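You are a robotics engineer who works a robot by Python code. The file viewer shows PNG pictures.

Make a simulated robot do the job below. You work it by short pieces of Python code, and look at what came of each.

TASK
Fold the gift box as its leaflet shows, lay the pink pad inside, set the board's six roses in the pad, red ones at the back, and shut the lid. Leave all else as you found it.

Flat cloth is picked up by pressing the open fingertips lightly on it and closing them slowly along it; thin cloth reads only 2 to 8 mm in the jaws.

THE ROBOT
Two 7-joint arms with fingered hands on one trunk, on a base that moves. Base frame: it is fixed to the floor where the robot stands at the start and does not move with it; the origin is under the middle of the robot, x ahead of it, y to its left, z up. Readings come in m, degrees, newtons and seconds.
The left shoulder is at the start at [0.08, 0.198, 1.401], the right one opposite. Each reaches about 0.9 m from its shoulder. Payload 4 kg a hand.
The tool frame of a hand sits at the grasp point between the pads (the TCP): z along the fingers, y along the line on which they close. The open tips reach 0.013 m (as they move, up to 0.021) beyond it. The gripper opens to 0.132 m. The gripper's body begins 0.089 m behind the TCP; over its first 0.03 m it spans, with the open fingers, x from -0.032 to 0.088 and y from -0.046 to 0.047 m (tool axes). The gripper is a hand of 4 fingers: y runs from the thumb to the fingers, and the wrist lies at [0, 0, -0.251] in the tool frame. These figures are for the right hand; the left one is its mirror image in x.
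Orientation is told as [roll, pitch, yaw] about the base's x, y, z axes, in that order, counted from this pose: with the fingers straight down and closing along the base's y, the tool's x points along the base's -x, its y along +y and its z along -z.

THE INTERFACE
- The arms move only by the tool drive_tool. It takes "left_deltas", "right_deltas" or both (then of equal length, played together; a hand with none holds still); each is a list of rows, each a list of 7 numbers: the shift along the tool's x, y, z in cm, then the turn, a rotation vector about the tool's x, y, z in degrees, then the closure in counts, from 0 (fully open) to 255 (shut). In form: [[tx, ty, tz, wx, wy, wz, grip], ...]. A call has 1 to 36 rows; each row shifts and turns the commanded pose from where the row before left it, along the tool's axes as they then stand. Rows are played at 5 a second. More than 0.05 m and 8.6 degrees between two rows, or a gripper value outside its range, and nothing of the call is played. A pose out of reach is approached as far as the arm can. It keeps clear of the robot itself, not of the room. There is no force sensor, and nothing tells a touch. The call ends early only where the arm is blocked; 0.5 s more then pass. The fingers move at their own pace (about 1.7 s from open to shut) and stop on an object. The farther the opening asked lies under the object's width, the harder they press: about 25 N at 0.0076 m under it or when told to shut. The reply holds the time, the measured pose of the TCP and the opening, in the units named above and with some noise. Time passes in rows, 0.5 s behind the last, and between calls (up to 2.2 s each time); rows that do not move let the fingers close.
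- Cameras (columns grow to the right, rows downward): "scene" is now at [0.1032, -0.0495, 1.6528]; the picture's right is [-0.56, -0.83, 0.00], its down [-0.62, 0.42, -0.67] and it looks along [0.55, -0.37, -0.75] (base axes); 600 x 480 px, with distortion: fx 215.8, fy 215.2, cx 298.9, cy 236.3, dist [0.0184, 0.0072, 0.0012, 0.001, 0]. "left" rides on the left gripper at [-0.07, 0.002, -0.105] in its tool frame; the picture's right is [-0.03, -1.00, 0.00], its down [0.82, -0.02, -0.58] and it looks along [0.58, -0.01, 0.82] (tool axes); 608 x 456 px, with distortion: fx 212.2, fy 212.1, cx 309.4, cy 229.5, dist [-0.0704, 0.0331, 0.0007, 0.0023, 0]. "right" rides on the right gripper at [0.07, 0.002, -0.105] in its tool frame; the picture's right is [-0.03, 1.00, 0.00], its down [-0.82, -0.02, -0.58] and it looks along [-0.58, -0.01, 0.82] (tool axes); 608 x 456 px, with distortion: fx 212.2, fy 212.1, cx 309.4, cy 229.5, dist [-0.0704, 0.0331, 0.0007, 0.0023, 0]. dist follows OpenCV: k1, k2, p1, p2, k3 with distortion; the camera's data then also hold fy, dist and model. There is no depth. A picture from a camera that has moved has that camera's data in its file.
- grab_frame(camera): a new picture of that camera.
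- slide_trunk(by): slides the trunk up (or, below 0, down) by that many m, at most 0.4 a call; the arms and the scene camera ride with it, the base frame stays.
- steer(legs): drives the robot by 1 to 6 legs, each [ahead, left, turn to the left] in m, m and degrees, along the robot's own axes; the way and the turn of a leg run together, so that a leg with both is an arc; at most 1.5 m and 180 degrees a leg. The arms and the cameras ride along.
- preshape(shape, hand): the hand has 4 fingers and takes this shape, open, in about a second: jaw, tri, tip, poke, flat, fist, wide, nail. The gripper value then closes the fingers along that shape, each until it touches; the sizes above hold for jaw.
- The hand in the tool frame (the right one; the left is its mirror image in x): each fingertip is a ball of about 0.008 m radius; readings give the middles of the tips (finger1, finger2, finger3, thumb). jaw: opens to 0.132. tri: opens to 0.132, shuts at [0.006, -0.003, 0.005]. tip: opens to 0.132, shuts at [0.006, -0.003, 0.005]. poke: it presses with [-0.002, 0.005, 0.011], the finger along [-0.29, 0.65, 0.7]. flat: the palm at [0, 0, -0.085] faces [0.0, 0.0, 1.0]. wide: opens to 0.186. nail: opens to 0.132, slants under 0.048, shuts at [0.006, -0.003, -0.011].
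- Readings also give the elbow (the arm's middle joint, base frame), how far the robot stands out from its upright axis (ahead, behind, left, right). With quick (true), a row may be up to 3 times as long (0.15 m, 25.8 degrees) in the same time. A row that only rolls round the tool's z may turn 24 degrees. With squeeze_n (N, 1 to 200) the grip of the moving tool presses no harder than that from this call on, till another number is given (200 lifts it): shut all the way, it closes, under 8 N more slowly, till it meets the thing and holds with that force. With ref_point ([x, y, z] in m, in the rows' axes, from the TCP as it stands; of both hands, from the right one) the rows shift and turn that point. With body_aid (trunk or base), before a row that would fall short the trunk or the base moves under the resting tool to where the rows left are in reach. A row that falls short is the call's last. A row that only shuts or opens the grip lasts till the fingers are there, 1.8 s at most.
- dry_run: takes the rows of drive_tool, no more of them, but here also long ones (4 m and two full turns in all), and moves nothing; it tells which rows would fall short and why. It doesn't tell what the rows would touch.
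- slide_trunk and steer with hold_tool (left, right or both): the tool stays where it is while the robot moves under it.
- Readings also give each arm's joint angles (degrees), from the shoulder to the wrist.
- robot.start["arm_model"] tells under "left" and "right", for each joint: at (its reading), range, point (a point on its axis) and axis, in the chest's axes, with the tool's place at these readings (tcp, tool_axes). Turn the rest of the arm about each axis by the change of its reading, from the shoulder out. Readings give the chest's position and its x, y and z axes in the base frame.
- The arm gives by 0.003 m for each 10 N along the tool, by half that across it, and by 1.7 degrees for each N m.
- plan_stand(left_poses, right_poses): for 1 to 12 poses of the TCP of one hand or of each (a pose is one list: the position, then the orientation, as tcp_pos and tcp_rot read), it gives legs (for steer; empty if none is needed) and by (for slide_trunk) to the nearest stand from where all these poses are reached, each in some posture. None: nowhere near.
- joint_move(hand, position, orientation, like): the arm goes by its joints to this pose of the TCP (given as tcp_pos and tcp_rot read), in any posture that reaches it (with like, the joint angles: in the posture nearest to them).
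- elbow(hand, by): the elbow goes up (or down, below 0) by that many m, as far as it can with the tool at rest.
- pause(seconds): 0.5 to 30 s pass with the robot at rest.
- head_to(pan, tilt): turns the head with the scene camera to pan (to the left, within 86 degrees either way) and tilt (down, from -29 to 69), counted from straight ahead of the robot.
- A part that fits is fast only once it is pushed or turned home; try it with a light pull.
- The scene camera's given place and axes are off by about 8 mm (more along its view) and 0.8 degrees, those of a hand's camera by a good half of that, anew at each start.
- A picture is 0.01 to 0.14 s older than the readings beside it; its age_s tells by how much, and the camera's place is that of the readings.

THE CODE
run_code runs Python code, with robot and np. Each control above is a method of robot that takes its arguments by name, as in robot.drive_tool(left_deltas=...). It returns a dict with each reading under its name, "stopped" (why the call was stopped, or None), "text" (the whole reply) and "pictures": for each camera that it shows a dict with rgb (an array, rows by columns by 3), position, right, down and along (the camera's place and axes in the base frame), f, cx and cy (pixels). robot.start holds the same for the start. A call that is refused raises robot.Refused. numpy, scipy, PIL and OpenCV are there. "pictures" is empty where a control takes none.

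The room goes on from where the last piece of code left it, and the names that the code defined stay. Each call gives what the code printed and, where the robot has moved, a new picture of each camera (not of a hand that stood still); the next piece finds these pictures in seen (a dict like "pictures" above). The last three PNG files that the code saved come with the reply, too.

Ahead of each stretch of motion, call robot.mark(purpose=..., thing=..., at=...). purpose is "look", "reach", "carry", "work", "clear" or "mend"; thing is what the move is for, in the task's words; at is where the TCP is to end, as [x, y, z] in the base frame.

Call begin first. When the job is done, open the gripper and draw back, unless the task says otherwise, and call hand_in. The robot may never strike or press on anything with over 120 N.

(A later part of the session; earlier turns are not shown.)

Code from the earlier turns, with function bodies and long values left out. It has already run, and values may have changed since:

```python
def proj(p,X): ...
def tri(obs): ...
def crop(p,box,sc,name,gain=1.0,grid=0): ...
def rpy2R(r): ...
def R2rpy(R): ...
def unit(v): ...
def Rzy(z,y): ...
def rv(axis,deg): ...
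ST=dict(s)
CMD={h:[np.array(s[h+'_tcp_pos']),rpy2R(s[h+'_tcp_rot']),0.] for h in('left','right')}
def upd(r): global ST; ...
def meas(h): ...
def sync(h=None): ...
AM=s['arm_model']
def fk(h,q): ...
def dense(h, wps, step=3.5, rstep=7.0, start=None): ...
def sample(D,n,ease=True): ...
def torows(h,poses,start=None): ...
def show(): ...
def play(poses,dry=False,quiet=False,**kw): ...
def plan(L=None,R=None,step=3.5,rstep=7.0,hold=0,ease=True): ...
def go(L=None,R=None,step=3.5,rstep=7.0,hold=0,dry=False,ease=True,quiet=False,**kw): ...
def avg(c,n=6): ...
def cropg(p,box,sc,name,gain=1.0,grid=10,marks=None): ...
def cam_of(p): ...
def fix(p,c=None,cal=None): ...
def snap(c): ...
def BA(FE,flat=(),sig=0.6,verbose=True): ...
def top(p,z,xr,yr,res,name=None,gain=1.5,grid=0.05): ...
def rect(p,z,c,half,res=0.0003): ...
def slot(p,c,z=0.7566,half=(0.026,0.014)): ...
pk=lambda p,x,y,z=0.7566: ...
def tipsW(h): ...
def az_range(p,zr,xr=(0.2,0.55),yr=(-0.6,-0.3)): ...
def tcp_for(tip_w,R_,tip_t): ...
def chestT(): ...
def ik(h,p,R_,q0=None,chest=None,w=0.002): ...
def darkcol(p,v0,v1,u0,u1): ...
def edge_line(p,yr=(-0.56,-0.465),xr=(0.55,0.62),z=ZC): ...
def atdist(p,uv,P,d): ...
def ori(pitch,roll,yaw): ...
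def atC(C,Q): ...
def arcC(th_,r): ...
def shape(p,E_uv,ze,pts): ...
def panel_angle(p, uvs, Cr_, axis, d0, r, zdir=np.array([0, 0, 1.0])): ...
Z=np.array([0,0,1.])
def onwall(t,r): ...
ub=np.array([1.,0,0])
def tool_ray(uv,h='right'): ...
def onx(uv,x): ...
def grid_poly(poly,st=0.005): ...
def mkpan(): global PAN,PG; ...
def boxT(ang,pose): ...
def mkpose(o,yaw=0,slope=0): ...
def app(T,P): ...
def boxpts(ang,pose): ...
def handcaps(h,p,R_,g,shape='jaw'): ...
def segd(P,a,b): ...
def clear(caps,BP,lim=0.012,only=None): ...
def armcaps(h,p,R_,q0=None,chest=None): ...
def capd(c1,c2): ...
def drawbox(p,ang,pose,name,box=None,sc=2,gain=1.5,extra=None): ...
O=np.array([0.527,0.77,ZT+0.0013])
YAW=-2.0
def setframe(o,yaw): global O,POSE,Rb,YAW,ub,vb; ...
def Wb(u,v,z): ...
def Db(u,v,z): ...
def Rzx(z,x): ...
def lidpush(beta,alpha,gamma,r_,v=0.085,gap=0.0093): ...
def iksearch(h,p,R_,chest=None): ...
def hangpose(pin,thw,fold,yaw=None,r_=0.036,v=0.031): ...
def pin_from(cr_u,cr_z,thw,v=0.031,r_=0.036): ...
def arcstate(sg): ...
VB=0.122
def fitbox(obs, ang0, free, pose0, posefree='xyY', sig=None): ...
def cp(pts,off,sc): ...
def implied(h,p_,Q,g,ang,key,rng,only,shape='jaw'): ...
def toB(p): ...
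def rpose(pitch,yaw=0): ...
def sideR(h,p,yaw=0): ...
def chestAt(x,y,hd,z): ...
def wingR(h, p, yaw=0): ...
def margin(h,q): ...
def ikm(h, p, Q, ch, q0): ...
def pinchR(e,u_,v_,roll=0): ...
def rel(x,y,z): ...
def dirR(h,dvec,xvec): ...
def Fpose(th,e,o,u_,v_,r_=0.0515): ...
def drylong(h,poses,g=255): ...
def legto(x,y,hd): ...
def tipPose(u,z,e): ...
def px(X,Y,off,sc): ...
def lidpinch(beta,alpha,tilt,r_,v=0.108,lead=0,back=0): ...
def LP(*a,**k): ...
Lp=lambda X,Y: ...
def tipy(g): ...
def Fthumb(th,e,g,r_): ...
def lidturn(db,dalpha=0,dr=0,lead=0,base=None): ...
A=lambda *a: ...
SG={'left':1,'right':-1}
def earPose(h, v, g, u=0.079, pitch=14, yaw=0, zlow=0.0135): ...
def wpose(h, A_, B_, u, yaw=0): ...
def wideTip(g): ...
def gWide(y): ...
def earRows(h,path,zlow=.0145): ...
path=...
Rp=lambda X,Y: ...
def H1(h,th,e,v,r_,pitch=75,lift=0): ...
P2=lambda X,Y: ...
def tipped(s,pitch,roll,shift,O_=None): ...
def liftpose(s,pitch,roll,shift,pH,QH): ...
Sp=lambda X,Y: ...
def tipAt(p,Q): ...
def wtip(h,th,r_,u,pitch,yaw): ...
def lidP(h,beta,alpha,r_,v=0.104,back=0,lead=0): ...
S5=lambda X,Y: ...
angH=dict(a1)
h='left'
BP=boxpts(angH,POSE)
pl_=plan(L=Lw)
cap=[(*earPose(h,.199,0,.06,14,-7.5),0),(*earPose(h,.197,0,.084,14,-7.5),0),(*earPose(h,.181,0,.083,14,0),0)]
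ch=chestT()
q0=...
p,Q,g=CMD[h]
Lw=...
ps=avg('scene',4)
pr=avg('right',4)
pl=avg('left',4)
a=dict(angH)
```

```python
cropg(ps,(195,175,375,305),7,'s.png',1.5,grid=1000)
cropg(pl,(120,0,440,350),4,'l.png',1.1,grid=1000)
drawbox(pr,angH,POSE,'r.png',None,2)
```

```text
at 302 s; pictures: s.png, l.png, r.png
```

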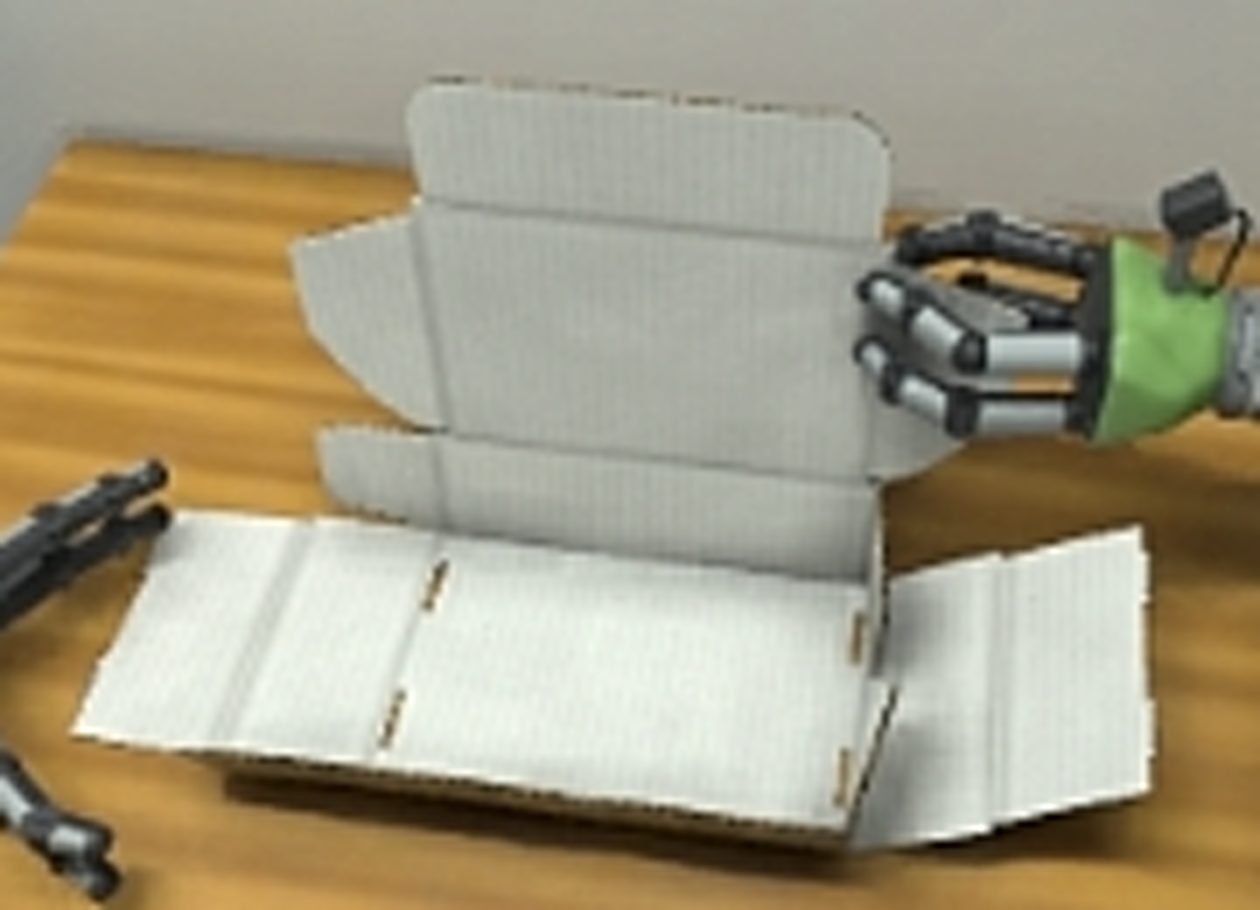

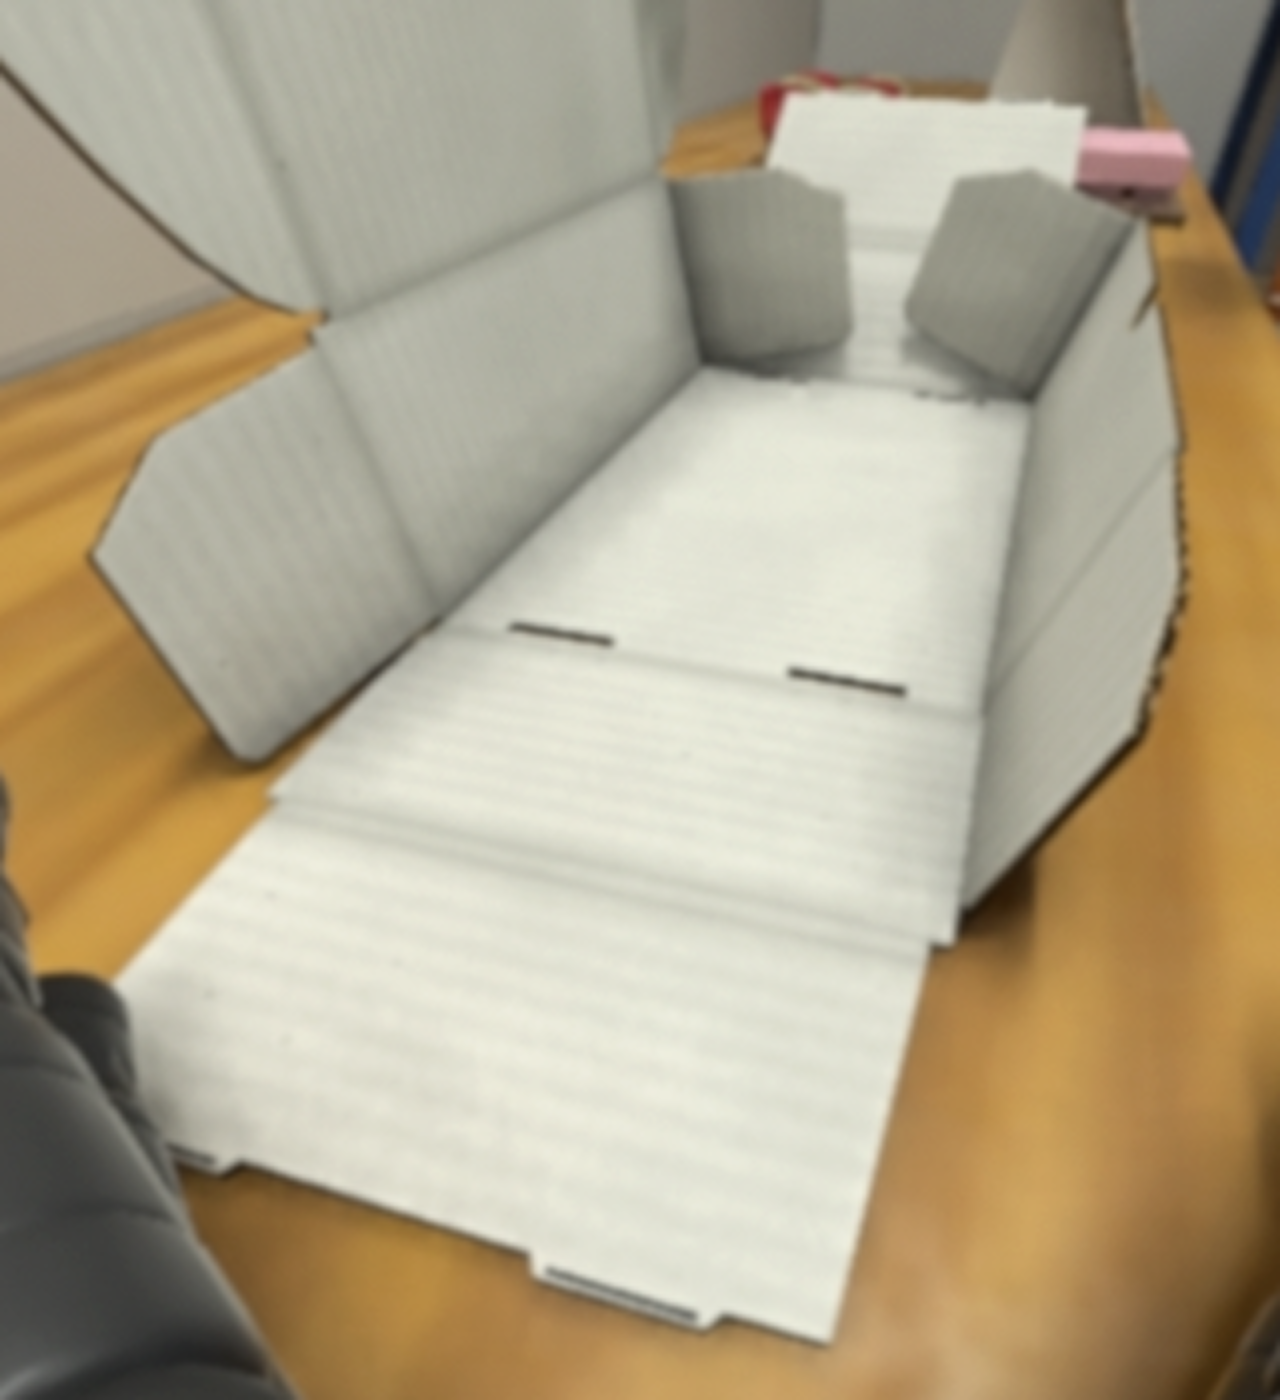

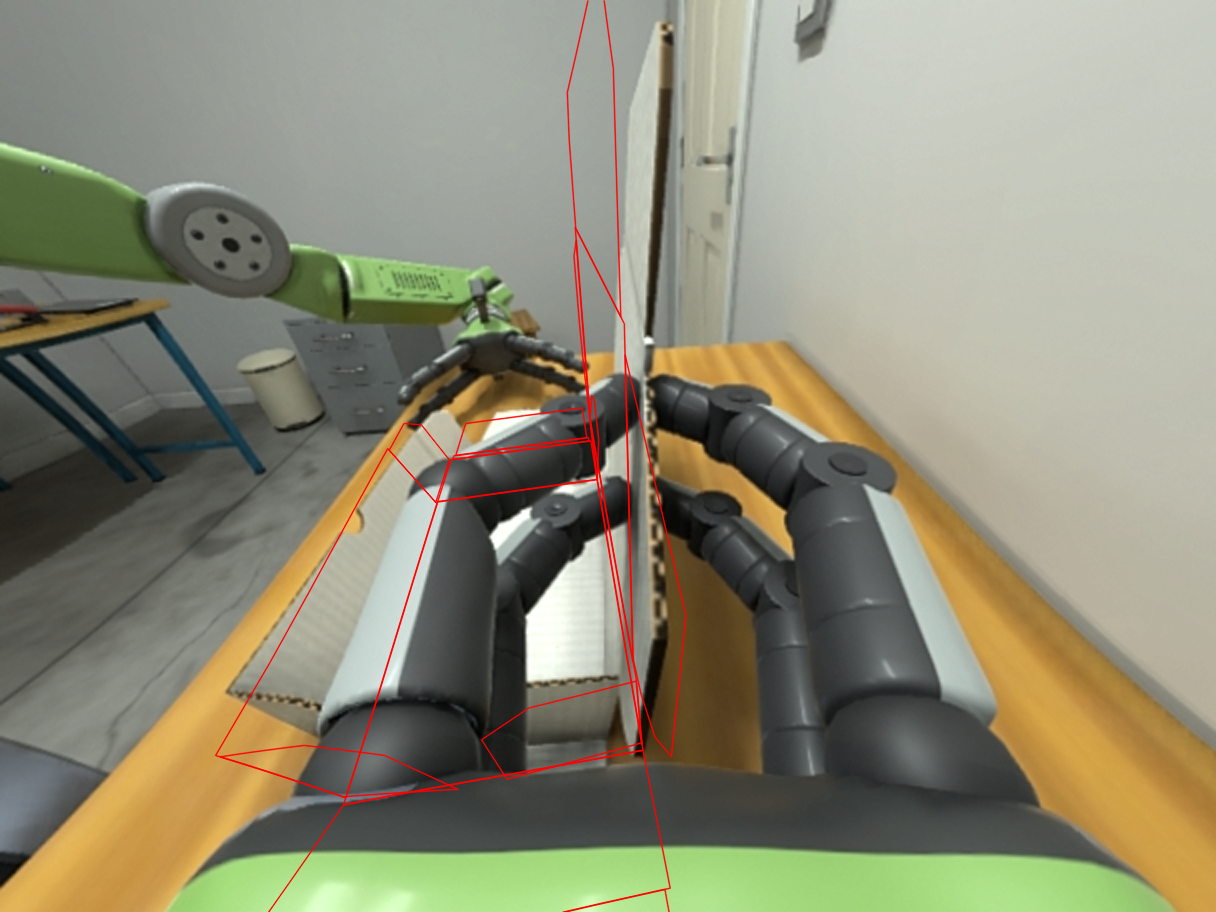

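```python
S7=lambda X,Y:px(X,Y,(195,175),7); L4=lambda X,Y:px(X,Y,(120,0),4)
obs=[(pl,'base',(0.137,0.116),L4(510,627)),(pl,'base',(0.105,0.116),L4(613,642)),(pl,'base',(0.054,0.116),L4(790,671)),(pl,'base',(0.022,0.116),L4(906,691)),
(pl,'Sl',(0,0.195),L4(953,945)),(pl,'Sl',(0.158,0.195),L4(270,797)),(pl,'Il',(0.007,0.276),L4(832,1341)),
(pl,'base',(0.158,-0.119),L4(705,365)),(pl,'base',(0,-0.119),L4(1032,400)),(pl,'B',(0.2305,-0.119),L4(665,175)),(pl,'B',(0.2305,0.119),L4(313,332)),(pl,'F',(-0.072,-0.119),L4(1140,215)),(pl,'F',(-0.072,0.119),L4(1180,448)),
(pl,'EBl',(0.21,0.192),L4(92,555)),(pl,'EBl',(0.16,0.192),L4(240,765)),(pl,'EBl',(0.228,0.167),L4(155,437)),(pl,'EFl',(-0.052,0.192),L4(1140,735)),(pl,'EFl',(-0.002,0.192),L4(965,912)),
(pl,'EBr',(0.21,-0.192),L4(843,200)),(pl,'EFr',(-0.052,-0.192),L4(957,180)),(pl,'Ir',(0.152,-0.276),L4(785,95)),(pl,'Ir',(0.007,-0.276),L4(1087,107)),
(ps,'base',(0.121,0.116),S7(435,585)),(ps,'base',(0.038,0.116),S7(393,718)),(ps,'base',(0.121,-0.116),S7(858,637)),(ps,'base',(0.038,-0.116),S7(843,778)),(ps,'Il',(0.007,0.276),S7(75,735)),(ps,'Il',(0.152,0.276),S7(175,512)),
(ps,'Ir',(0.152,-0.276),S7(1140,527)),(ps,'Ir',(0.007,-0.276),S7(1150,793)),(ps,'Sr',(0,-0.195),S7(993,832)),(ps,'Sr',(0.158,-0.195),S7(1000,553)),(ps,'L',(0.3835,0.111),S7(415,200)),(ps,'Dl',(0.3555,0.174),S7(292,245)),(ps,'B',(0.2305,-0.119),S7(880,482)),(ps,'EFr',(-0.052,-0.192),S7(897,685)),(pr,'F',(-0.072,-0.119),P2(228,692)),(pr,'L',(0.3835,-0.111),P2(650,340))]
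p0=(*O,YAW-8,0,0)
fr=['F','B','L','EBl','EFl','EBr','EFr','Sr','Ir']
psf,a1,T1=fitbox(obs,angH,fr,p0)
psf2,a2,T2=fitbox(obs,angH,fr+['Sl'],p0,posefree='xyzYSR')
drawbox(pl,a1,T1,'l.png',None,2,gain=1.1); drawbox(ps,a1,T1,'s.png',(170,160,390,320),5)
```

```text
pose [ 0.7001  0.9175  0.7611 -2.5332  0.      0.    ] {'F': 72.1, 'B': 81.1, 'L': 2.4, 'EBl': -9.0, 'EFl': -1.2, 'EBr': 66.6, 'EFr': 76.8, 'Sr': 27.4, 'Ir': 13.7} res [1.5 1.  0.5 0.5 2.6 2.9 4.5 2.2 1.8 1.5 0.6 1.1 2.1 2.3 1.1 5.2 2.7 2.6 0.  0.8 0.4 0.3 0.5 0.5 0.8 0.9 0.2 0.5 1.1 1.4 1.  1.  0.4 1.1 0.8 0.7 5.
 5. ]
pose [ 0.7     0.9171  0.7608 -2.5556  0.418   0.1992] {'F': 71.6, 'B': 80.9, 'L': 3.4, 'EBl': -9.7, 'EFl': -1.3, 'EBr': 66.6, 'EFr': 77.1, 'Sr': 31.2, 'Ir': 6.8, 'Sl': -1.9} res [1.2 0.9 0.4 0.5 1.3 0.6 5.6 2.1 1.7 0.3 0.6 1.  2.5 3.1 1.4 4.  2.5 2.  0.9 1.3 0.1 0.1 0.6 0.5 0.8 1.  0.3 0.7 1.2 1.5 0.7 0.7 0.3 1.  0.9 0.7 5.2
 0.4]
at 302 s; pictures: l.png, s.png
```

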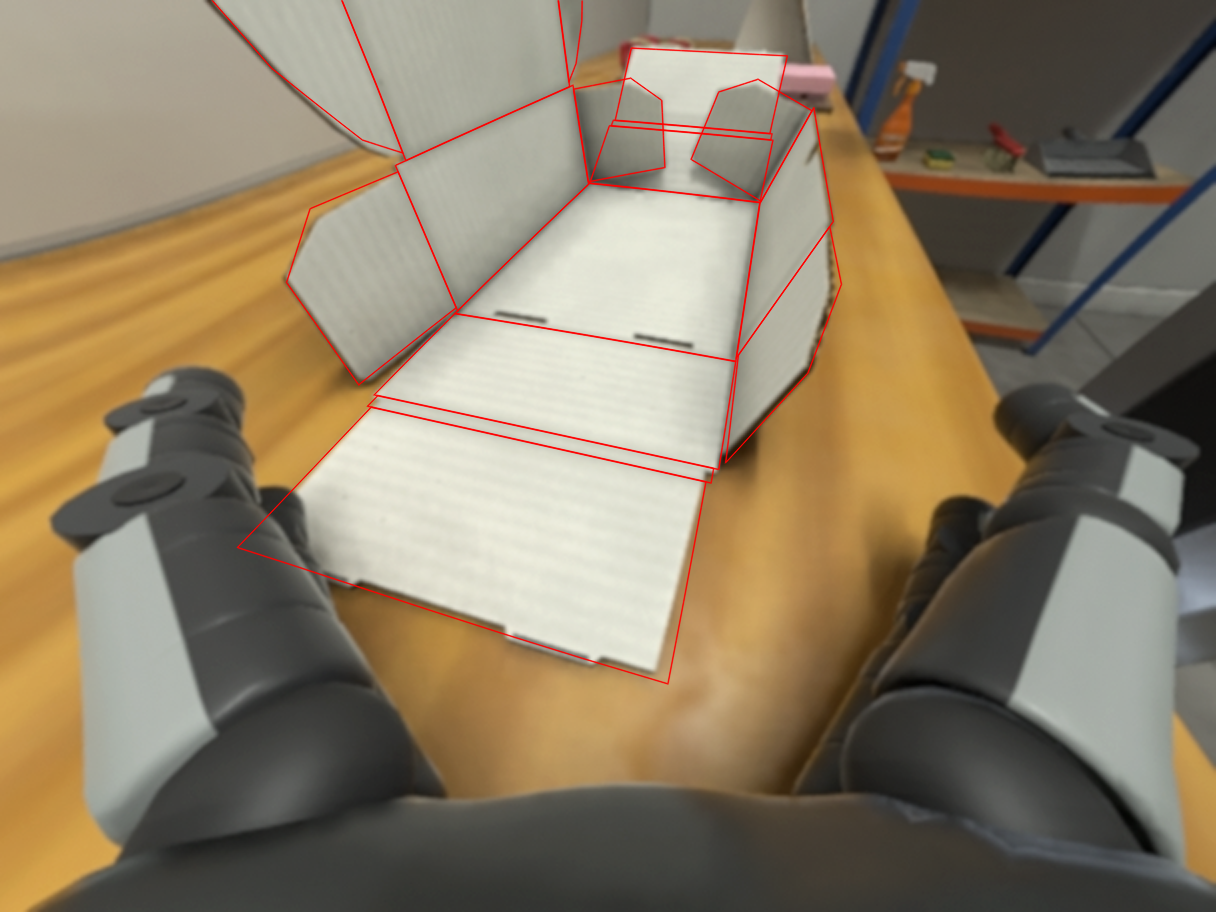

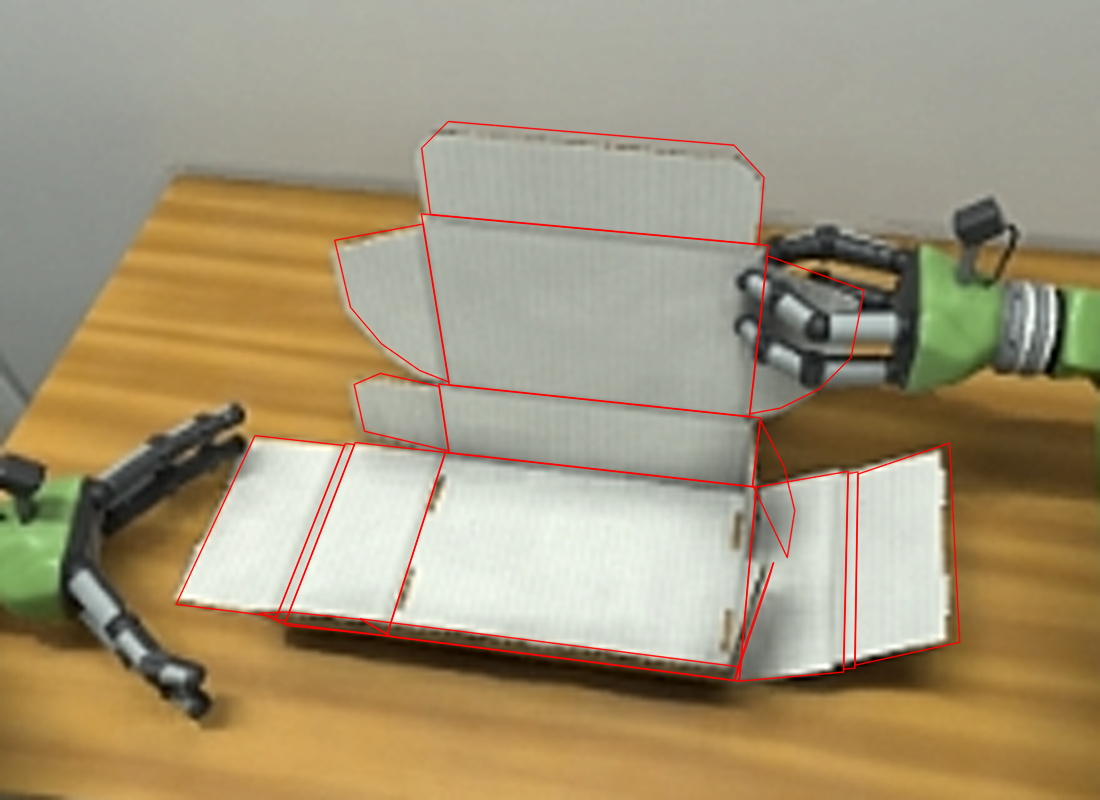

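```python
setframe((psf[0],psf[1],0.7611),psf[3]); angH=dict(a1); angH.update(EBr=85,Sr=31,Ir=7)
print(toB([0.2679,0.813,0]), toB(meas('right')[0]), POSE[:3,:3].T@meas('right')[1])
print(robot.start['arm_model']['left']['point'] if 'point' in robot.start['arm_model']['left'] else AM['left'].keys())
```

```text
[-0.4271 -0.1235 -0.7611] [ 0.176  -0.1067  0.1846] [[ 0.045   0.9989  0.0115]
 [ 0.0059 -0.0118  0.9999]
 [ 0.999  -0.0449 -0.0064]]
[[0.078, 0.1989, 0.1001], [0.0781, 0.1988, 0.0001], [0.0888, 0.1914, -0.1674], [0.2113, 0.1061, -0.2524], [0.2965, 0.0467, -0.2453], [0.4518, -0.0614, -0.1602], [0.4519, -0.0615, -0.2302]]
at 302 s; pictures: none, as the robot has not moved
```

```python
def wposeW(h,A_,B_,u=0.079,yaw=0,shape='wide'):
    s=SG[h]; A_=np.array(A_); B_=np.array(B_); dv=B_-A_; pitch=np.degrees(np.arctan2(dv[0],dv[1])); y=np.linalg.norm(dv)/2
    g=gWide(y) if shape=='wide' else 255*(1-(y-0.0065)/0.0675)
    Q=wingR(h,pitch,yaw); m=(A_+B_)/2; return Wb(u,s*(VB-m[0]),m[1])-Q[:,2]*0.005,Q,float(np.clip(g,0,255))
ROLL=[((-.0093,.055),(-.0093,.13)),((-.0093,.055),(.032,.122)),((-.0093,.052),(.055,.088)),((-.0093,.042),(.049,.047)),((-.0093,.033),(.017,.03))]
def posesets():
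    Ls=[earPose('left',.225,255,.06,14,-7.5),earPose('left',.197,0,.084,14,-7.5),earPose('left',.181,0,.083,14,0)]+[w[:2] for w in earRows('left',path)[::5]]+[earPose('left',.107,30,.079,10,0,.018)]
    Rs=[meas('right'),wtip('right',35,.1,.079,10,0)]+[wposeW('right',a_,b_)[:2] for a_,b_ in ROLL]
    return Ls,Rs
def score(x,y,hd,z,sets):
    ch=chestAt(x+.005,y-.002,hd,z); out=[]
    for h_,Ps in zip(('left','right'),sets):
        q=np.array(ST[h_+'_joint angles']); ms=[]
        for p_,Q_ in Ps:
            q,e=ikm(h_,p_,Q_,ch,q); m=margin(h_,q); ms.append((round(float(m.min()-e*3)),int(m.argmin())+1))
        out.append(ms)
    return out
sets=posesets()
for (du,dv,dh,z) in [(-.427,-.1235,7.3,1.195),(-.427,-.1235,7.3,1.12),(-.42,-.06,0,1.195),(-.42,-.03,0,1.195),(-.42,0,0,1.195),(-.41,-.02,0,1.195),(-.42,-.03,0,1.15),(-.42,0,0,1.15),(-.41,-.03,4,1.195)]:
    b=Wb(du,dv,0); print((du,dv,dh,z),b[:2].round(3),score(b[0],b[1],YAW+dh,z,sets))
```

```text
(-0.427, -0.1235, 7.3, 1.195) [0.268 0.813] [[(5, 6), (17, 6), (-3, 3), (0, 6), (-4, 6), (9, 6), (15, 6), (11, 6)], [(25, 4), (25, 6), (31, 5), (30, 3), (26, 3), (24, 6), (22, 6)]]
(-0.427, -0.1235, 7.3, 1.12) [0.268 0.813] [[(-22, 4), (3, 6), (-7, 4), (-17, 4), (-23, 4), (0, 6), (6, 6), (2, 6)], [(28, 4), (21, 6), (25, 3), (25, 3), (15, 6), (9, 3), (7, 3)]]
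(-0.42, -0.06, 0, 1.195) [0.278 0.876] [[(3, 6), (14, 6), (7, 6), (5, 6), (4, 6), (11, 6), (21, 6), (16, 6)], [(25, 4), (16, 6), (25, 4), (31, 6), (25, 6), (23, 6), (22, 6)]]
(-0.42, -0.03, 0, 1.195) [0.279 0.906] [[(7, 6), (20, 6), (12, 6), (10, 6), (9, 6), (17, 6), (26, 6), (22, 6)], [(25, 4), (9, 6), (20, 6), (25, 6), (23, 6), (21, 6), (21, 6)]]
(-0.42, 0, 0, 1.195) [0.28  0.936] [[(13, 6), (25, 6), (18, 6), (16, 6), (15, 6), (23, 6), (29, 4), (25, 4)], [(24, 5), (3, 6), (12, 6), (23, 6), (20, 6), (20, 6), (21, 6)]]
(-0.41, -0.02, 0, 1.195) [0.29  0.916] [[(7, 6), (20, 6), (13, 6), (11, 6), (9, 6), (18, 6), (27, 6), (23, 6)], [(25, 4), (5, 6), (16, 6), (25, 6), (21, 6), (20, 6), (20, 6)]]
(-0.42, -0.03, 0, 1.15) [0.279 0.906] [[(2, 6), (15, 6), (7, 6), (5, 6), (3, 6), (13, 6), (23, 6), (19, 6)], [(25, 4), (5, 6), (19, 5), (21, 6), (15, 6), (13, 3), (13, 3)]]
(-0.42, 0, 0, 1.15) [0.28  0.936] [[(8, 6), (22, 6), (13, 6), (12, 6), (10, 6), (19, 6), (28, 4), (25, 4)], [(22, 5), (0, 6), (11, 6), (16, 6), (12, 6), (11, 3), (12, 3)]]
(-0.41, -0.03, 4, 1.195) [0.289 0.906] [[(9, 6), (21, 6), (13, 6), (12, 6), (10, 6), (18, 6), (27, 6), (24, 6)], [(25, 4), (4, 6), (16, 6), (24, 6), (20, 6), (18, 6), (18, 6)]]
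at 302 s; pictures: none, as the robot has not moved
```

```python
for (du,dv,dh,z) in [(-.42,-.03,0,1.22),(-.42,-.03,0,1.25),(-.44,-.03,0,1.22),(-.44,-.02,0,1.195),(-.43,-.02,0,1.22),(-.43,-.04,4,1.21),(-.42,-.05,7.3,1.21)]:
    b=Wb(du,dv,0); print((du,dv,dh,z),b[:2].round(3),score(b[0],b[1],YAW+dh,z,sets))
print(toB(meas('left')[0]))
```

```text
(-0.42, -0.03, 0, 1.22) [0.279 0.906] [[(11, 6), (22, 6), (15, 6), (14, 6), (12, 6), (20, 6), (28, 6), (24, 6)], [(25, 4), (12, 6), (21, 6), (26, 6), (25, 6), (25, 6), (25, 6)]]
(-0.42, -0.03, 0, 1.25) [0.279 0.906] [[(15, 6), (25, 4), (20, 6), (18, 6), (17, 6), (23, 6), (30, 6), (25, 4)], [(25, 4), (15, 6), (22, 6), (29, 6), (25, 6), (25, 6), (25, 6)]]
(-0.44, -0.03, 0, 1.22) [0.259 0.907] [[(14, 6), (25, 6), (18, 6), (17, 6), (15, 6), (22, 6), (29, 6), (25, 4)], [(25, 4), (14, 6), (22, 6), (27, 6), (25, 6), (25, 6), (25, 6)]]
(-0.44, -0.02, 0, 1.195) [0.26  0.917] [[(12, 6), (24, 6), (17, 6), (15, 6), (14, 6), (21, 6), (29, 4), (25, 4)], [(25, 4), (10, 6), (20, 6), (25, 6), (25, 6), (23, 6), (24, 6)]]
(-0.43, -0.02, 0, 1.22) [0.27  0.916] [[(14, 6), (25, 6), (18, 6), (17, 6), (15, 6), (23, 6), (29, 4), (25, 4)], [(25, 4), (11, 6), (19, 6), (25, 6), (25, 6), (25, 6), (25, 6)]]
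(-0.43, -0.04, 4, 1.21) [0.269 0.896] [[(13, 6), (24, 6), (17, 6), (15, 6), (14, 6), (20, 6), (28, 6), (25, 6)], [(25, 4), (11, 6), (21, 6), (26, 6), (25, 6), (24, 6), (24, 6)]]
(-0.42, -0.05, 7.3, 1.21) [0.278 0.886] [[(12, 6), (23, 6), (16, 6), (15, 6), (13, 6), (20, 6), (27, 6), (24, 6)], [(25, 4), (9, 6), (20, 6), (26, 6), (25, 6), (22, 6), (22, 6)]]
[0.0304 0.2271 0.041 ]
at 302 s; pictures: none, as the robot has not moved
```

```python
b=Wb(-.435,-.025,0); leg=legto(b[0],b[1],YAW+1); print(b,leg)
robot.mark(purpose='reach',thing='gift box: left ears',at=[float(x) for x in earPose('left',.2,0,.06,14,-7.5)[0]])
r=upd(robot.steer(legs=[leg],hold_tool='both')); print(r['stopped']); show()
r=upd(robot.slide_trunk(by=0.03,hold_tool='both')); print(r['stopped']); show()
ps=avg('scene',4); pr=avg('right',4); pl=avg('left',4)
drawbox(pl,angH,POSE,'l.png',None,2,gain=1.1); drawbox(ps,angH,POSE,'s.png',(190,160,410,320),5)
```

```text
[0.2644 0.9117 0.7611] [-0.0007147766211148688, 0.098817051283511, -6.333177453770357]
None
left [0.7401 1.1455 0.8022] [ -0.4 -75.6 -77.1] open 0.1837 err mm [-1.   4.5  0.4] deg 0.5 q [40.7, -6.0, 60.8, 24.0, 128.7, -147.2, 40.7]
right [0.8714 0.804  0.9449] [ -75.9   87.4 -169.5] open 0.0016 err mm [1.8 1.2 1.8] deg 0.5 q [16.1, 24.2, 47.9, 10.6, 135.0, -130.7, 42.1]
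t 304.8 base [0.2687, 0.9125, -1.1] chest [0.2695, 0.9141, 1.1946]
None
left [0.7401 1.1451 0.802 ] [ -0.6 -75.7 -77. ] open 0.1837 err mm [-1.   4.1  0.2] deg 0.3 q [40.7, -3.8, 58.5, 20.5, 125.2, -144.5, 34.9]
right [0.8716 0.8041 0.9451] [ -77.3   87.2 -170.6] open 0.0021 err mm [2.  1.3 2. ] deg 0.4 q [16.1, 26.3, 45.6, 6.6, 133.8, -130.3, 37.8]
t 305.9 base [0.2688, 0.9124, -1.1] chest [0.2692, 0.9129, 1.2132]
at 306 s; pictures: scene, right, l.png, s.png
```

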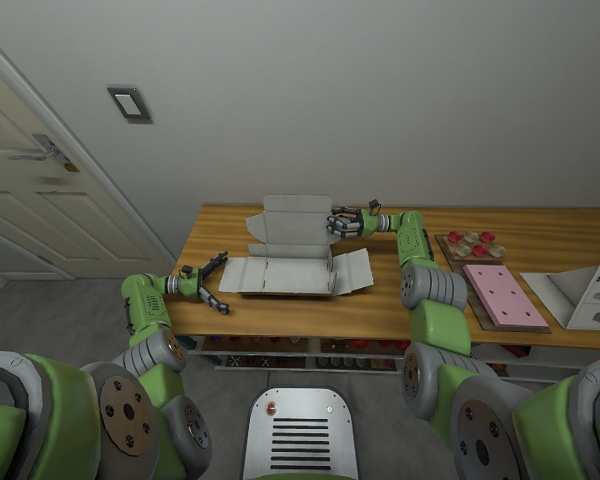

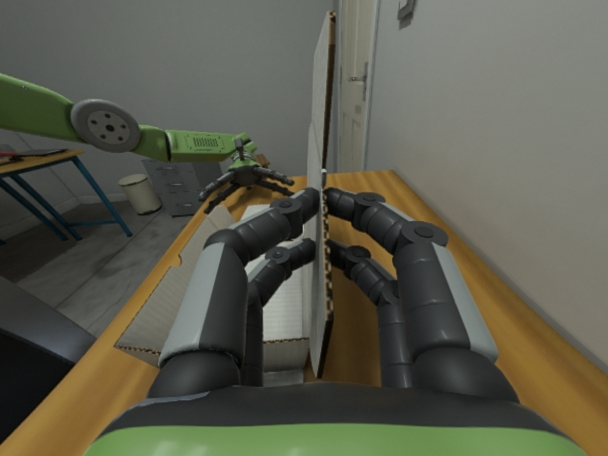

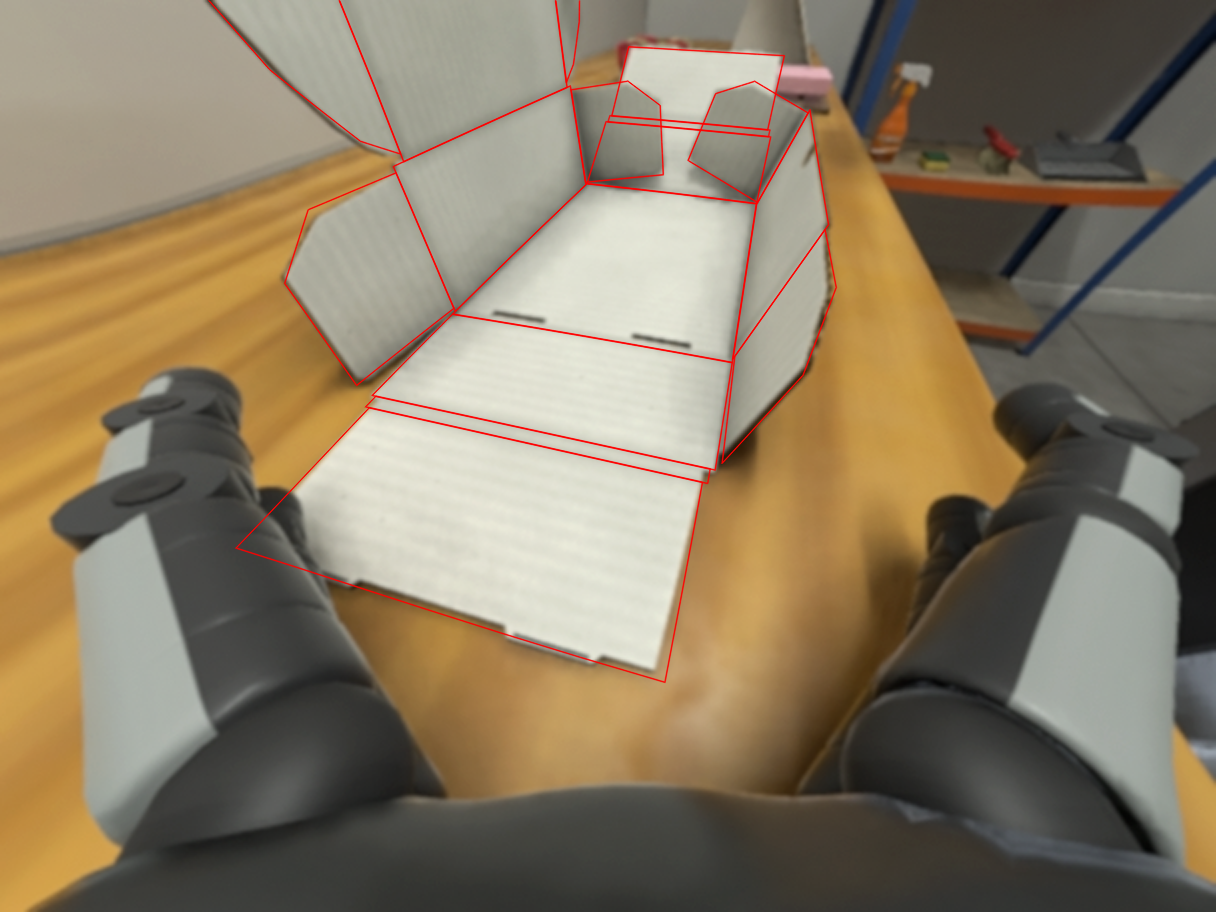

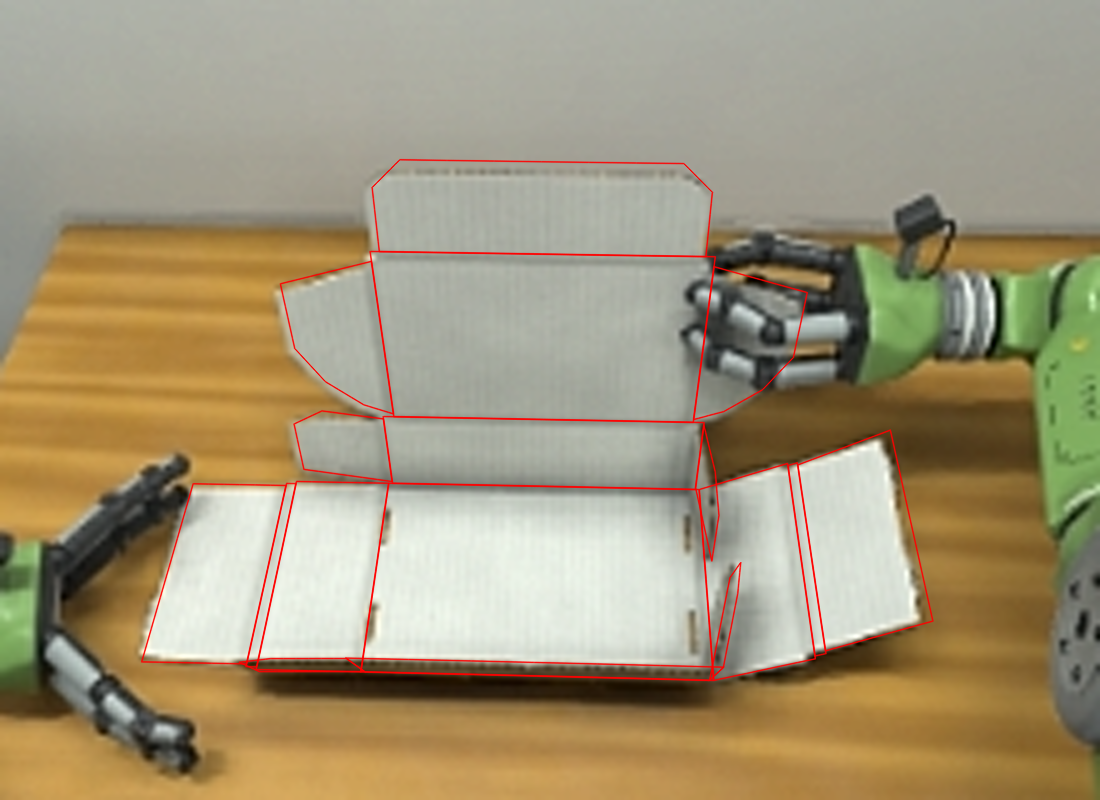

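```python
h='left'; BP=boxpts(angH,POSE)
cap=[(*earPose(h,.198,0,.060,14,-9,.0145),0),(*earPose(h,.197,0,.095,14,-9,.0145),0,2.0),(*earPose(h,.180,0,.093,14,0,.0145),0,2.0)]
pl_=plan(L=cap)
for p_,Q_,g_ in pl_['left']: print(toB(p_).round(3),clear(handcaps(h,p_,Q_,g_,'wide'),BP))
play(pl_,dry=True)
print(drylong(h,[w[:2] for w in cap+earRows(h,path)]))
```

```text
[0.042 0.212 0.037] {}
[0.061 0.188 0.03 ] {'EFl': (6.7, '-t2'), 'Il': (6.1, '+f3'), 'bench': (8.3, '+f3')}
[0.079 0.186 0.029] {'EFl': (-8.5, '-t3'), 'EBl': (8.6, '-f3'), 'Il': (9.8, '+f2'), 'bench': (7.8, '+f3')}
[0.097 0.186 0.029] {'EFl': (-7.6, '+t3'), 'Sl': (6.3, '+t3'), 'Rl': (7.8, '+t3'), 'Il': (8.3, '+t2'), 'bench': (7.8, '+f3')}
[0.094 0.174 0.029] {'EFl': (-7.6, '+t3'), 'EBl': (2.9, '-f3'), 'Sl': (7.0, '+t3'), 'Rl': (8.1, '+t2'), 'Il': (8.2, '+t2'), 'bench': (7.8, '+f3')}
[0.093 0.168 0.029] {'EFl': (-7.5, '+t3'), 'EBl': (-2.9, '-f2'), 'Sl': (7.2, '+t3'), 'Rl': (8.1, '+t2'), 'Il': (8.2, '+t2'), 'bench': (7.8, '+f3')}
every row is in reach
left fingertips at the last pose, as now bent (base frame): [[0.904, 1.089, 0.81], [0.903, 1.098, 0.775], [0.7, 1.106, 0.776], [0.701, 1.098, 0.812]]
every row is in reach
at 306 s; pictures: scene
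```

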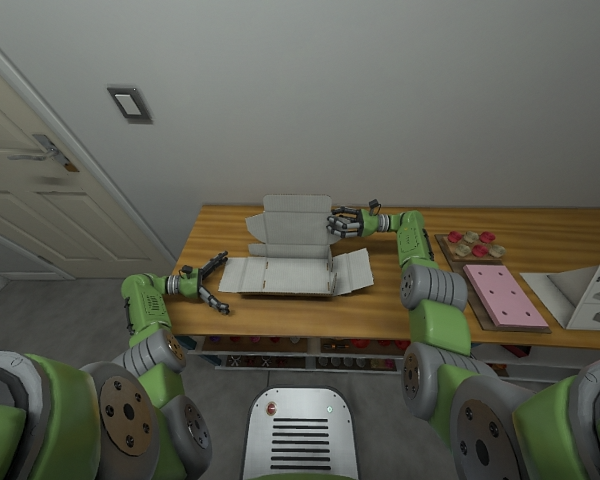

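```python
CMD['left'][0]=CMD['left'][0]+A(0,.002,0)
robot.mark(purpose='work',thing='gift box: left ears',at=[float(x) for x in cap[-1][0]])
pR,QR,gR=CMD['right']
r=go(L=cap,R=[(pR-0.0015*Z,QR,255)])
ps=avg('scene',4); pl=avg('left',4)
a=dict(angH); a.update(EFl=20)
drawbox(pl,a,POSE,'l.png',None,2,gain=1.1); drawbox(ps,a,POSE,'s.png',(190,160,410,320),5)
```

```text
left [0.8001 1.0863 0.791 ] [ -0.9 -75.8 -91.4] open 0.1836 err mm [-0.3  4.8  0.8] deg 0.4 q [27.0, 28.6, 28.3, 9.6, 118.1, -139.4, 22.3]
right [0.8723 0.8039 0.9467] [ -76.8   87.4 -170.2] open 0.002 err mm [2.7 1.1 5.1] deg 0.3 q [16.1, 26.5, 45.1, 6.6, 133.7, -130.3, 37.3]
t 308.2 base [0.2688, 0.9124, -1.1] chest [0.2708, 0.914, 1.2164]
at 308 s; pictures: scene, left, l.png, s.png
```

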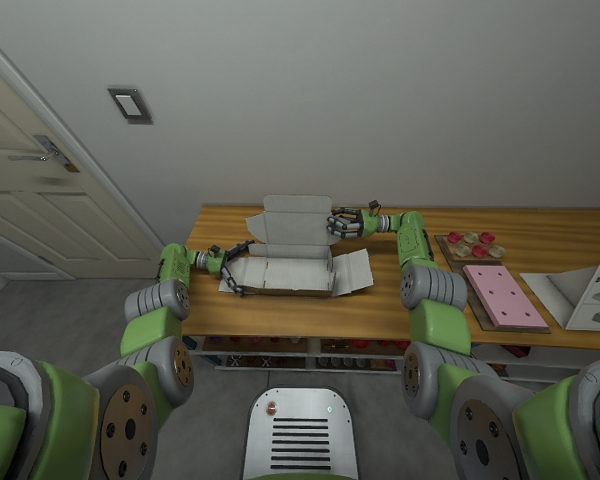

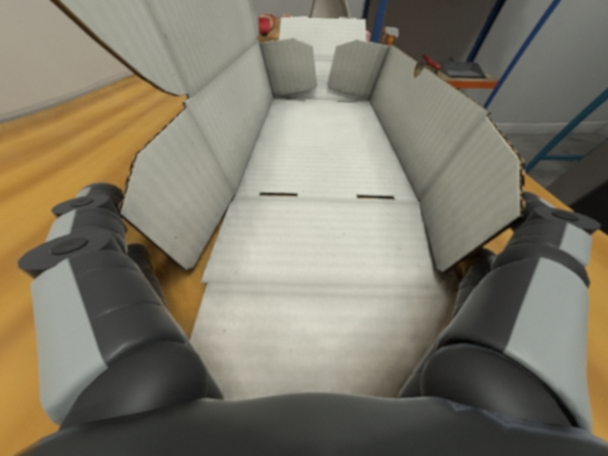

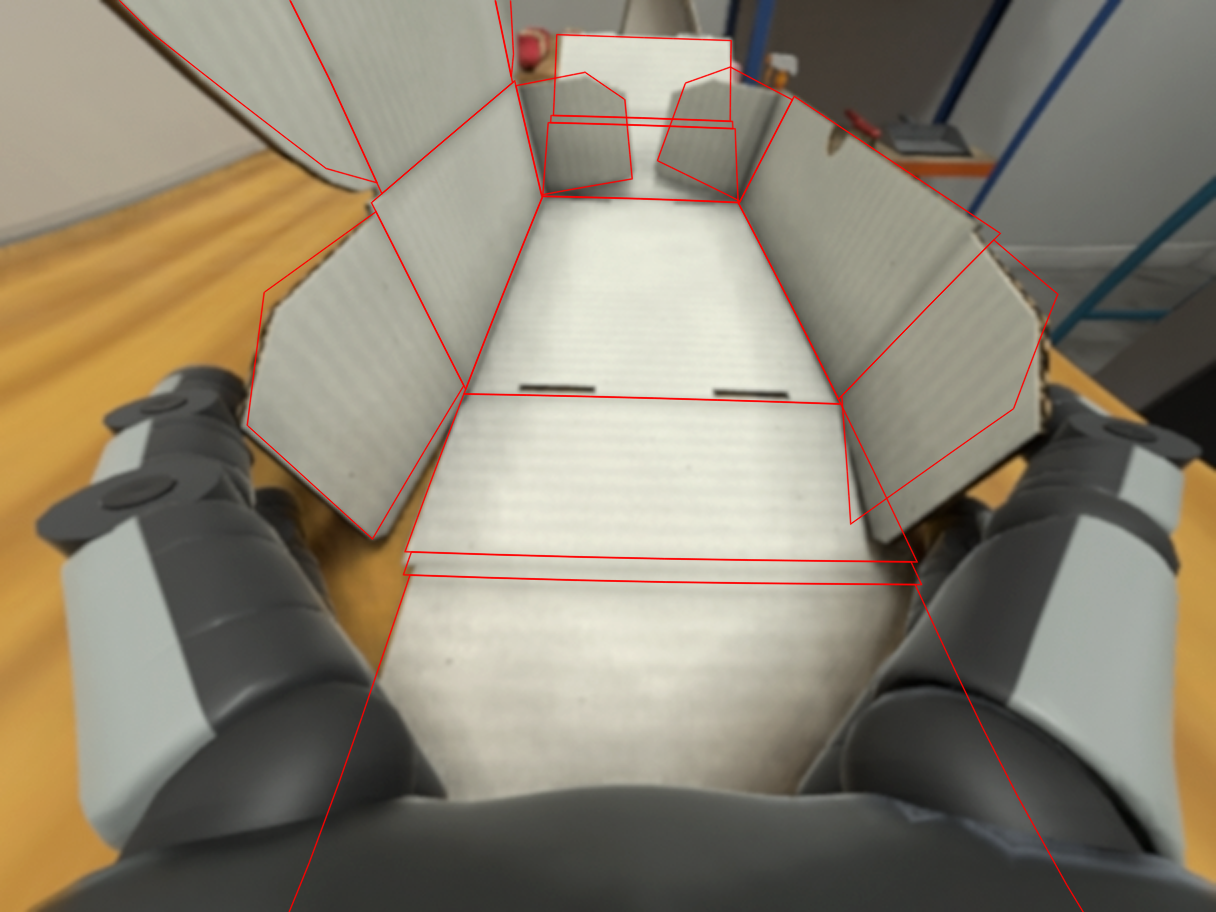

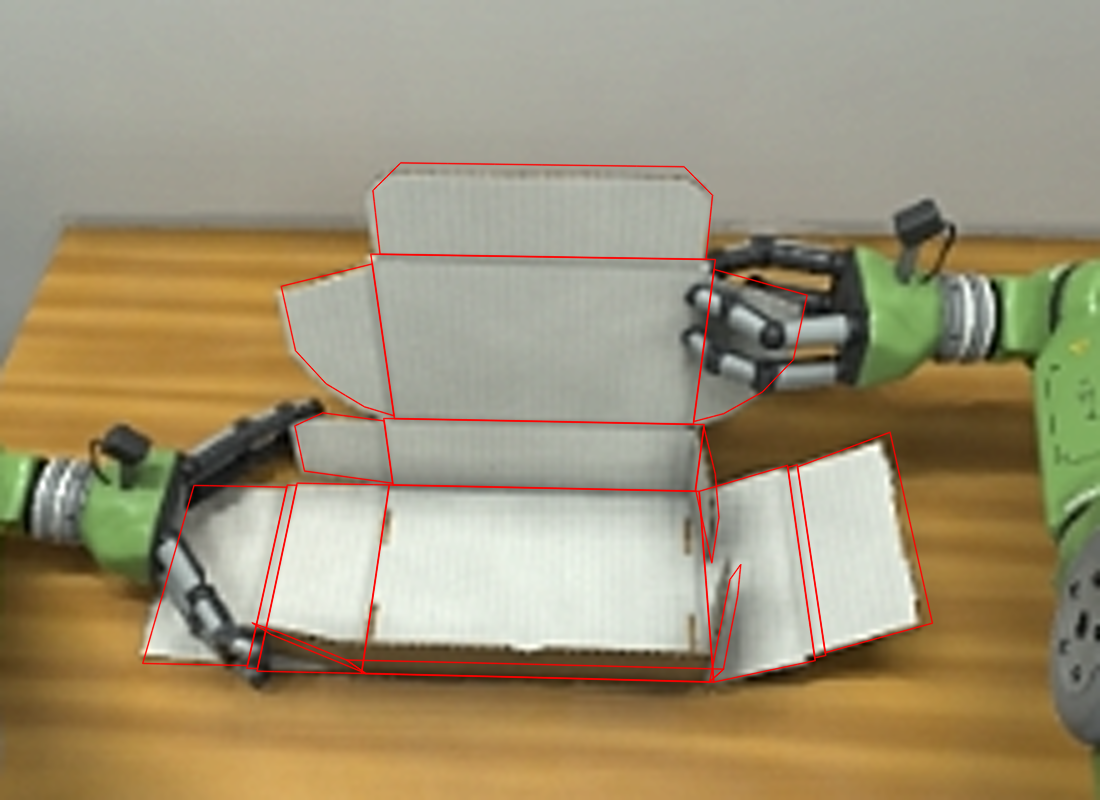

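```python
CMD['left'][0]=CMD['left'][0]+A(0,.004,0.0005)
pathL=[(y,v,u+du) for (y,v,u),du in zip(path,[.008,.004,.002]+[.001]*13)]
rows=earRows(h,pathL)
robot.mark(purpose='work',thing='gift box: left ears',at=[float(x) for x in rows[-1][0]])
r=play({'left':rows+[rows[-1]]*7})
ps=avg('scene',4); pl=avg('left',4)
a=dict(angH); a.update(EFl=150,EBl=150,F=80)
drawbox(pl,a,POSE,'l.png',None,2,gain=1.1); drawbox(ps,a,POSE,'s.png',(190,160,410,320),5)
```

```text
left [0.7839 1.0005 0.7937] [ -1.2 -75.7 -91.2] open 0.0674 err mm [ 1.  -2.6 -0.6] deg 0.5 q [18.3, 7.2, 44.6, 23.5, 118.7, -131.7, 28.6]
right [0.8718 0.8042 0.9442] [ -79.6   87.1 -172.9] open 0.0016 err mm [2.2 1.4 2.6] deg 0.4 q [16.0, 26.2, 45.8, 6.5, 133.9, -130.5, 38.0]
t 313.3 base [0.2688, 0.9124, -1.1] chest [0.2712, 0.9128, 1.2127]
at 314 s; pictures: scene, left, l.png, s.png
```

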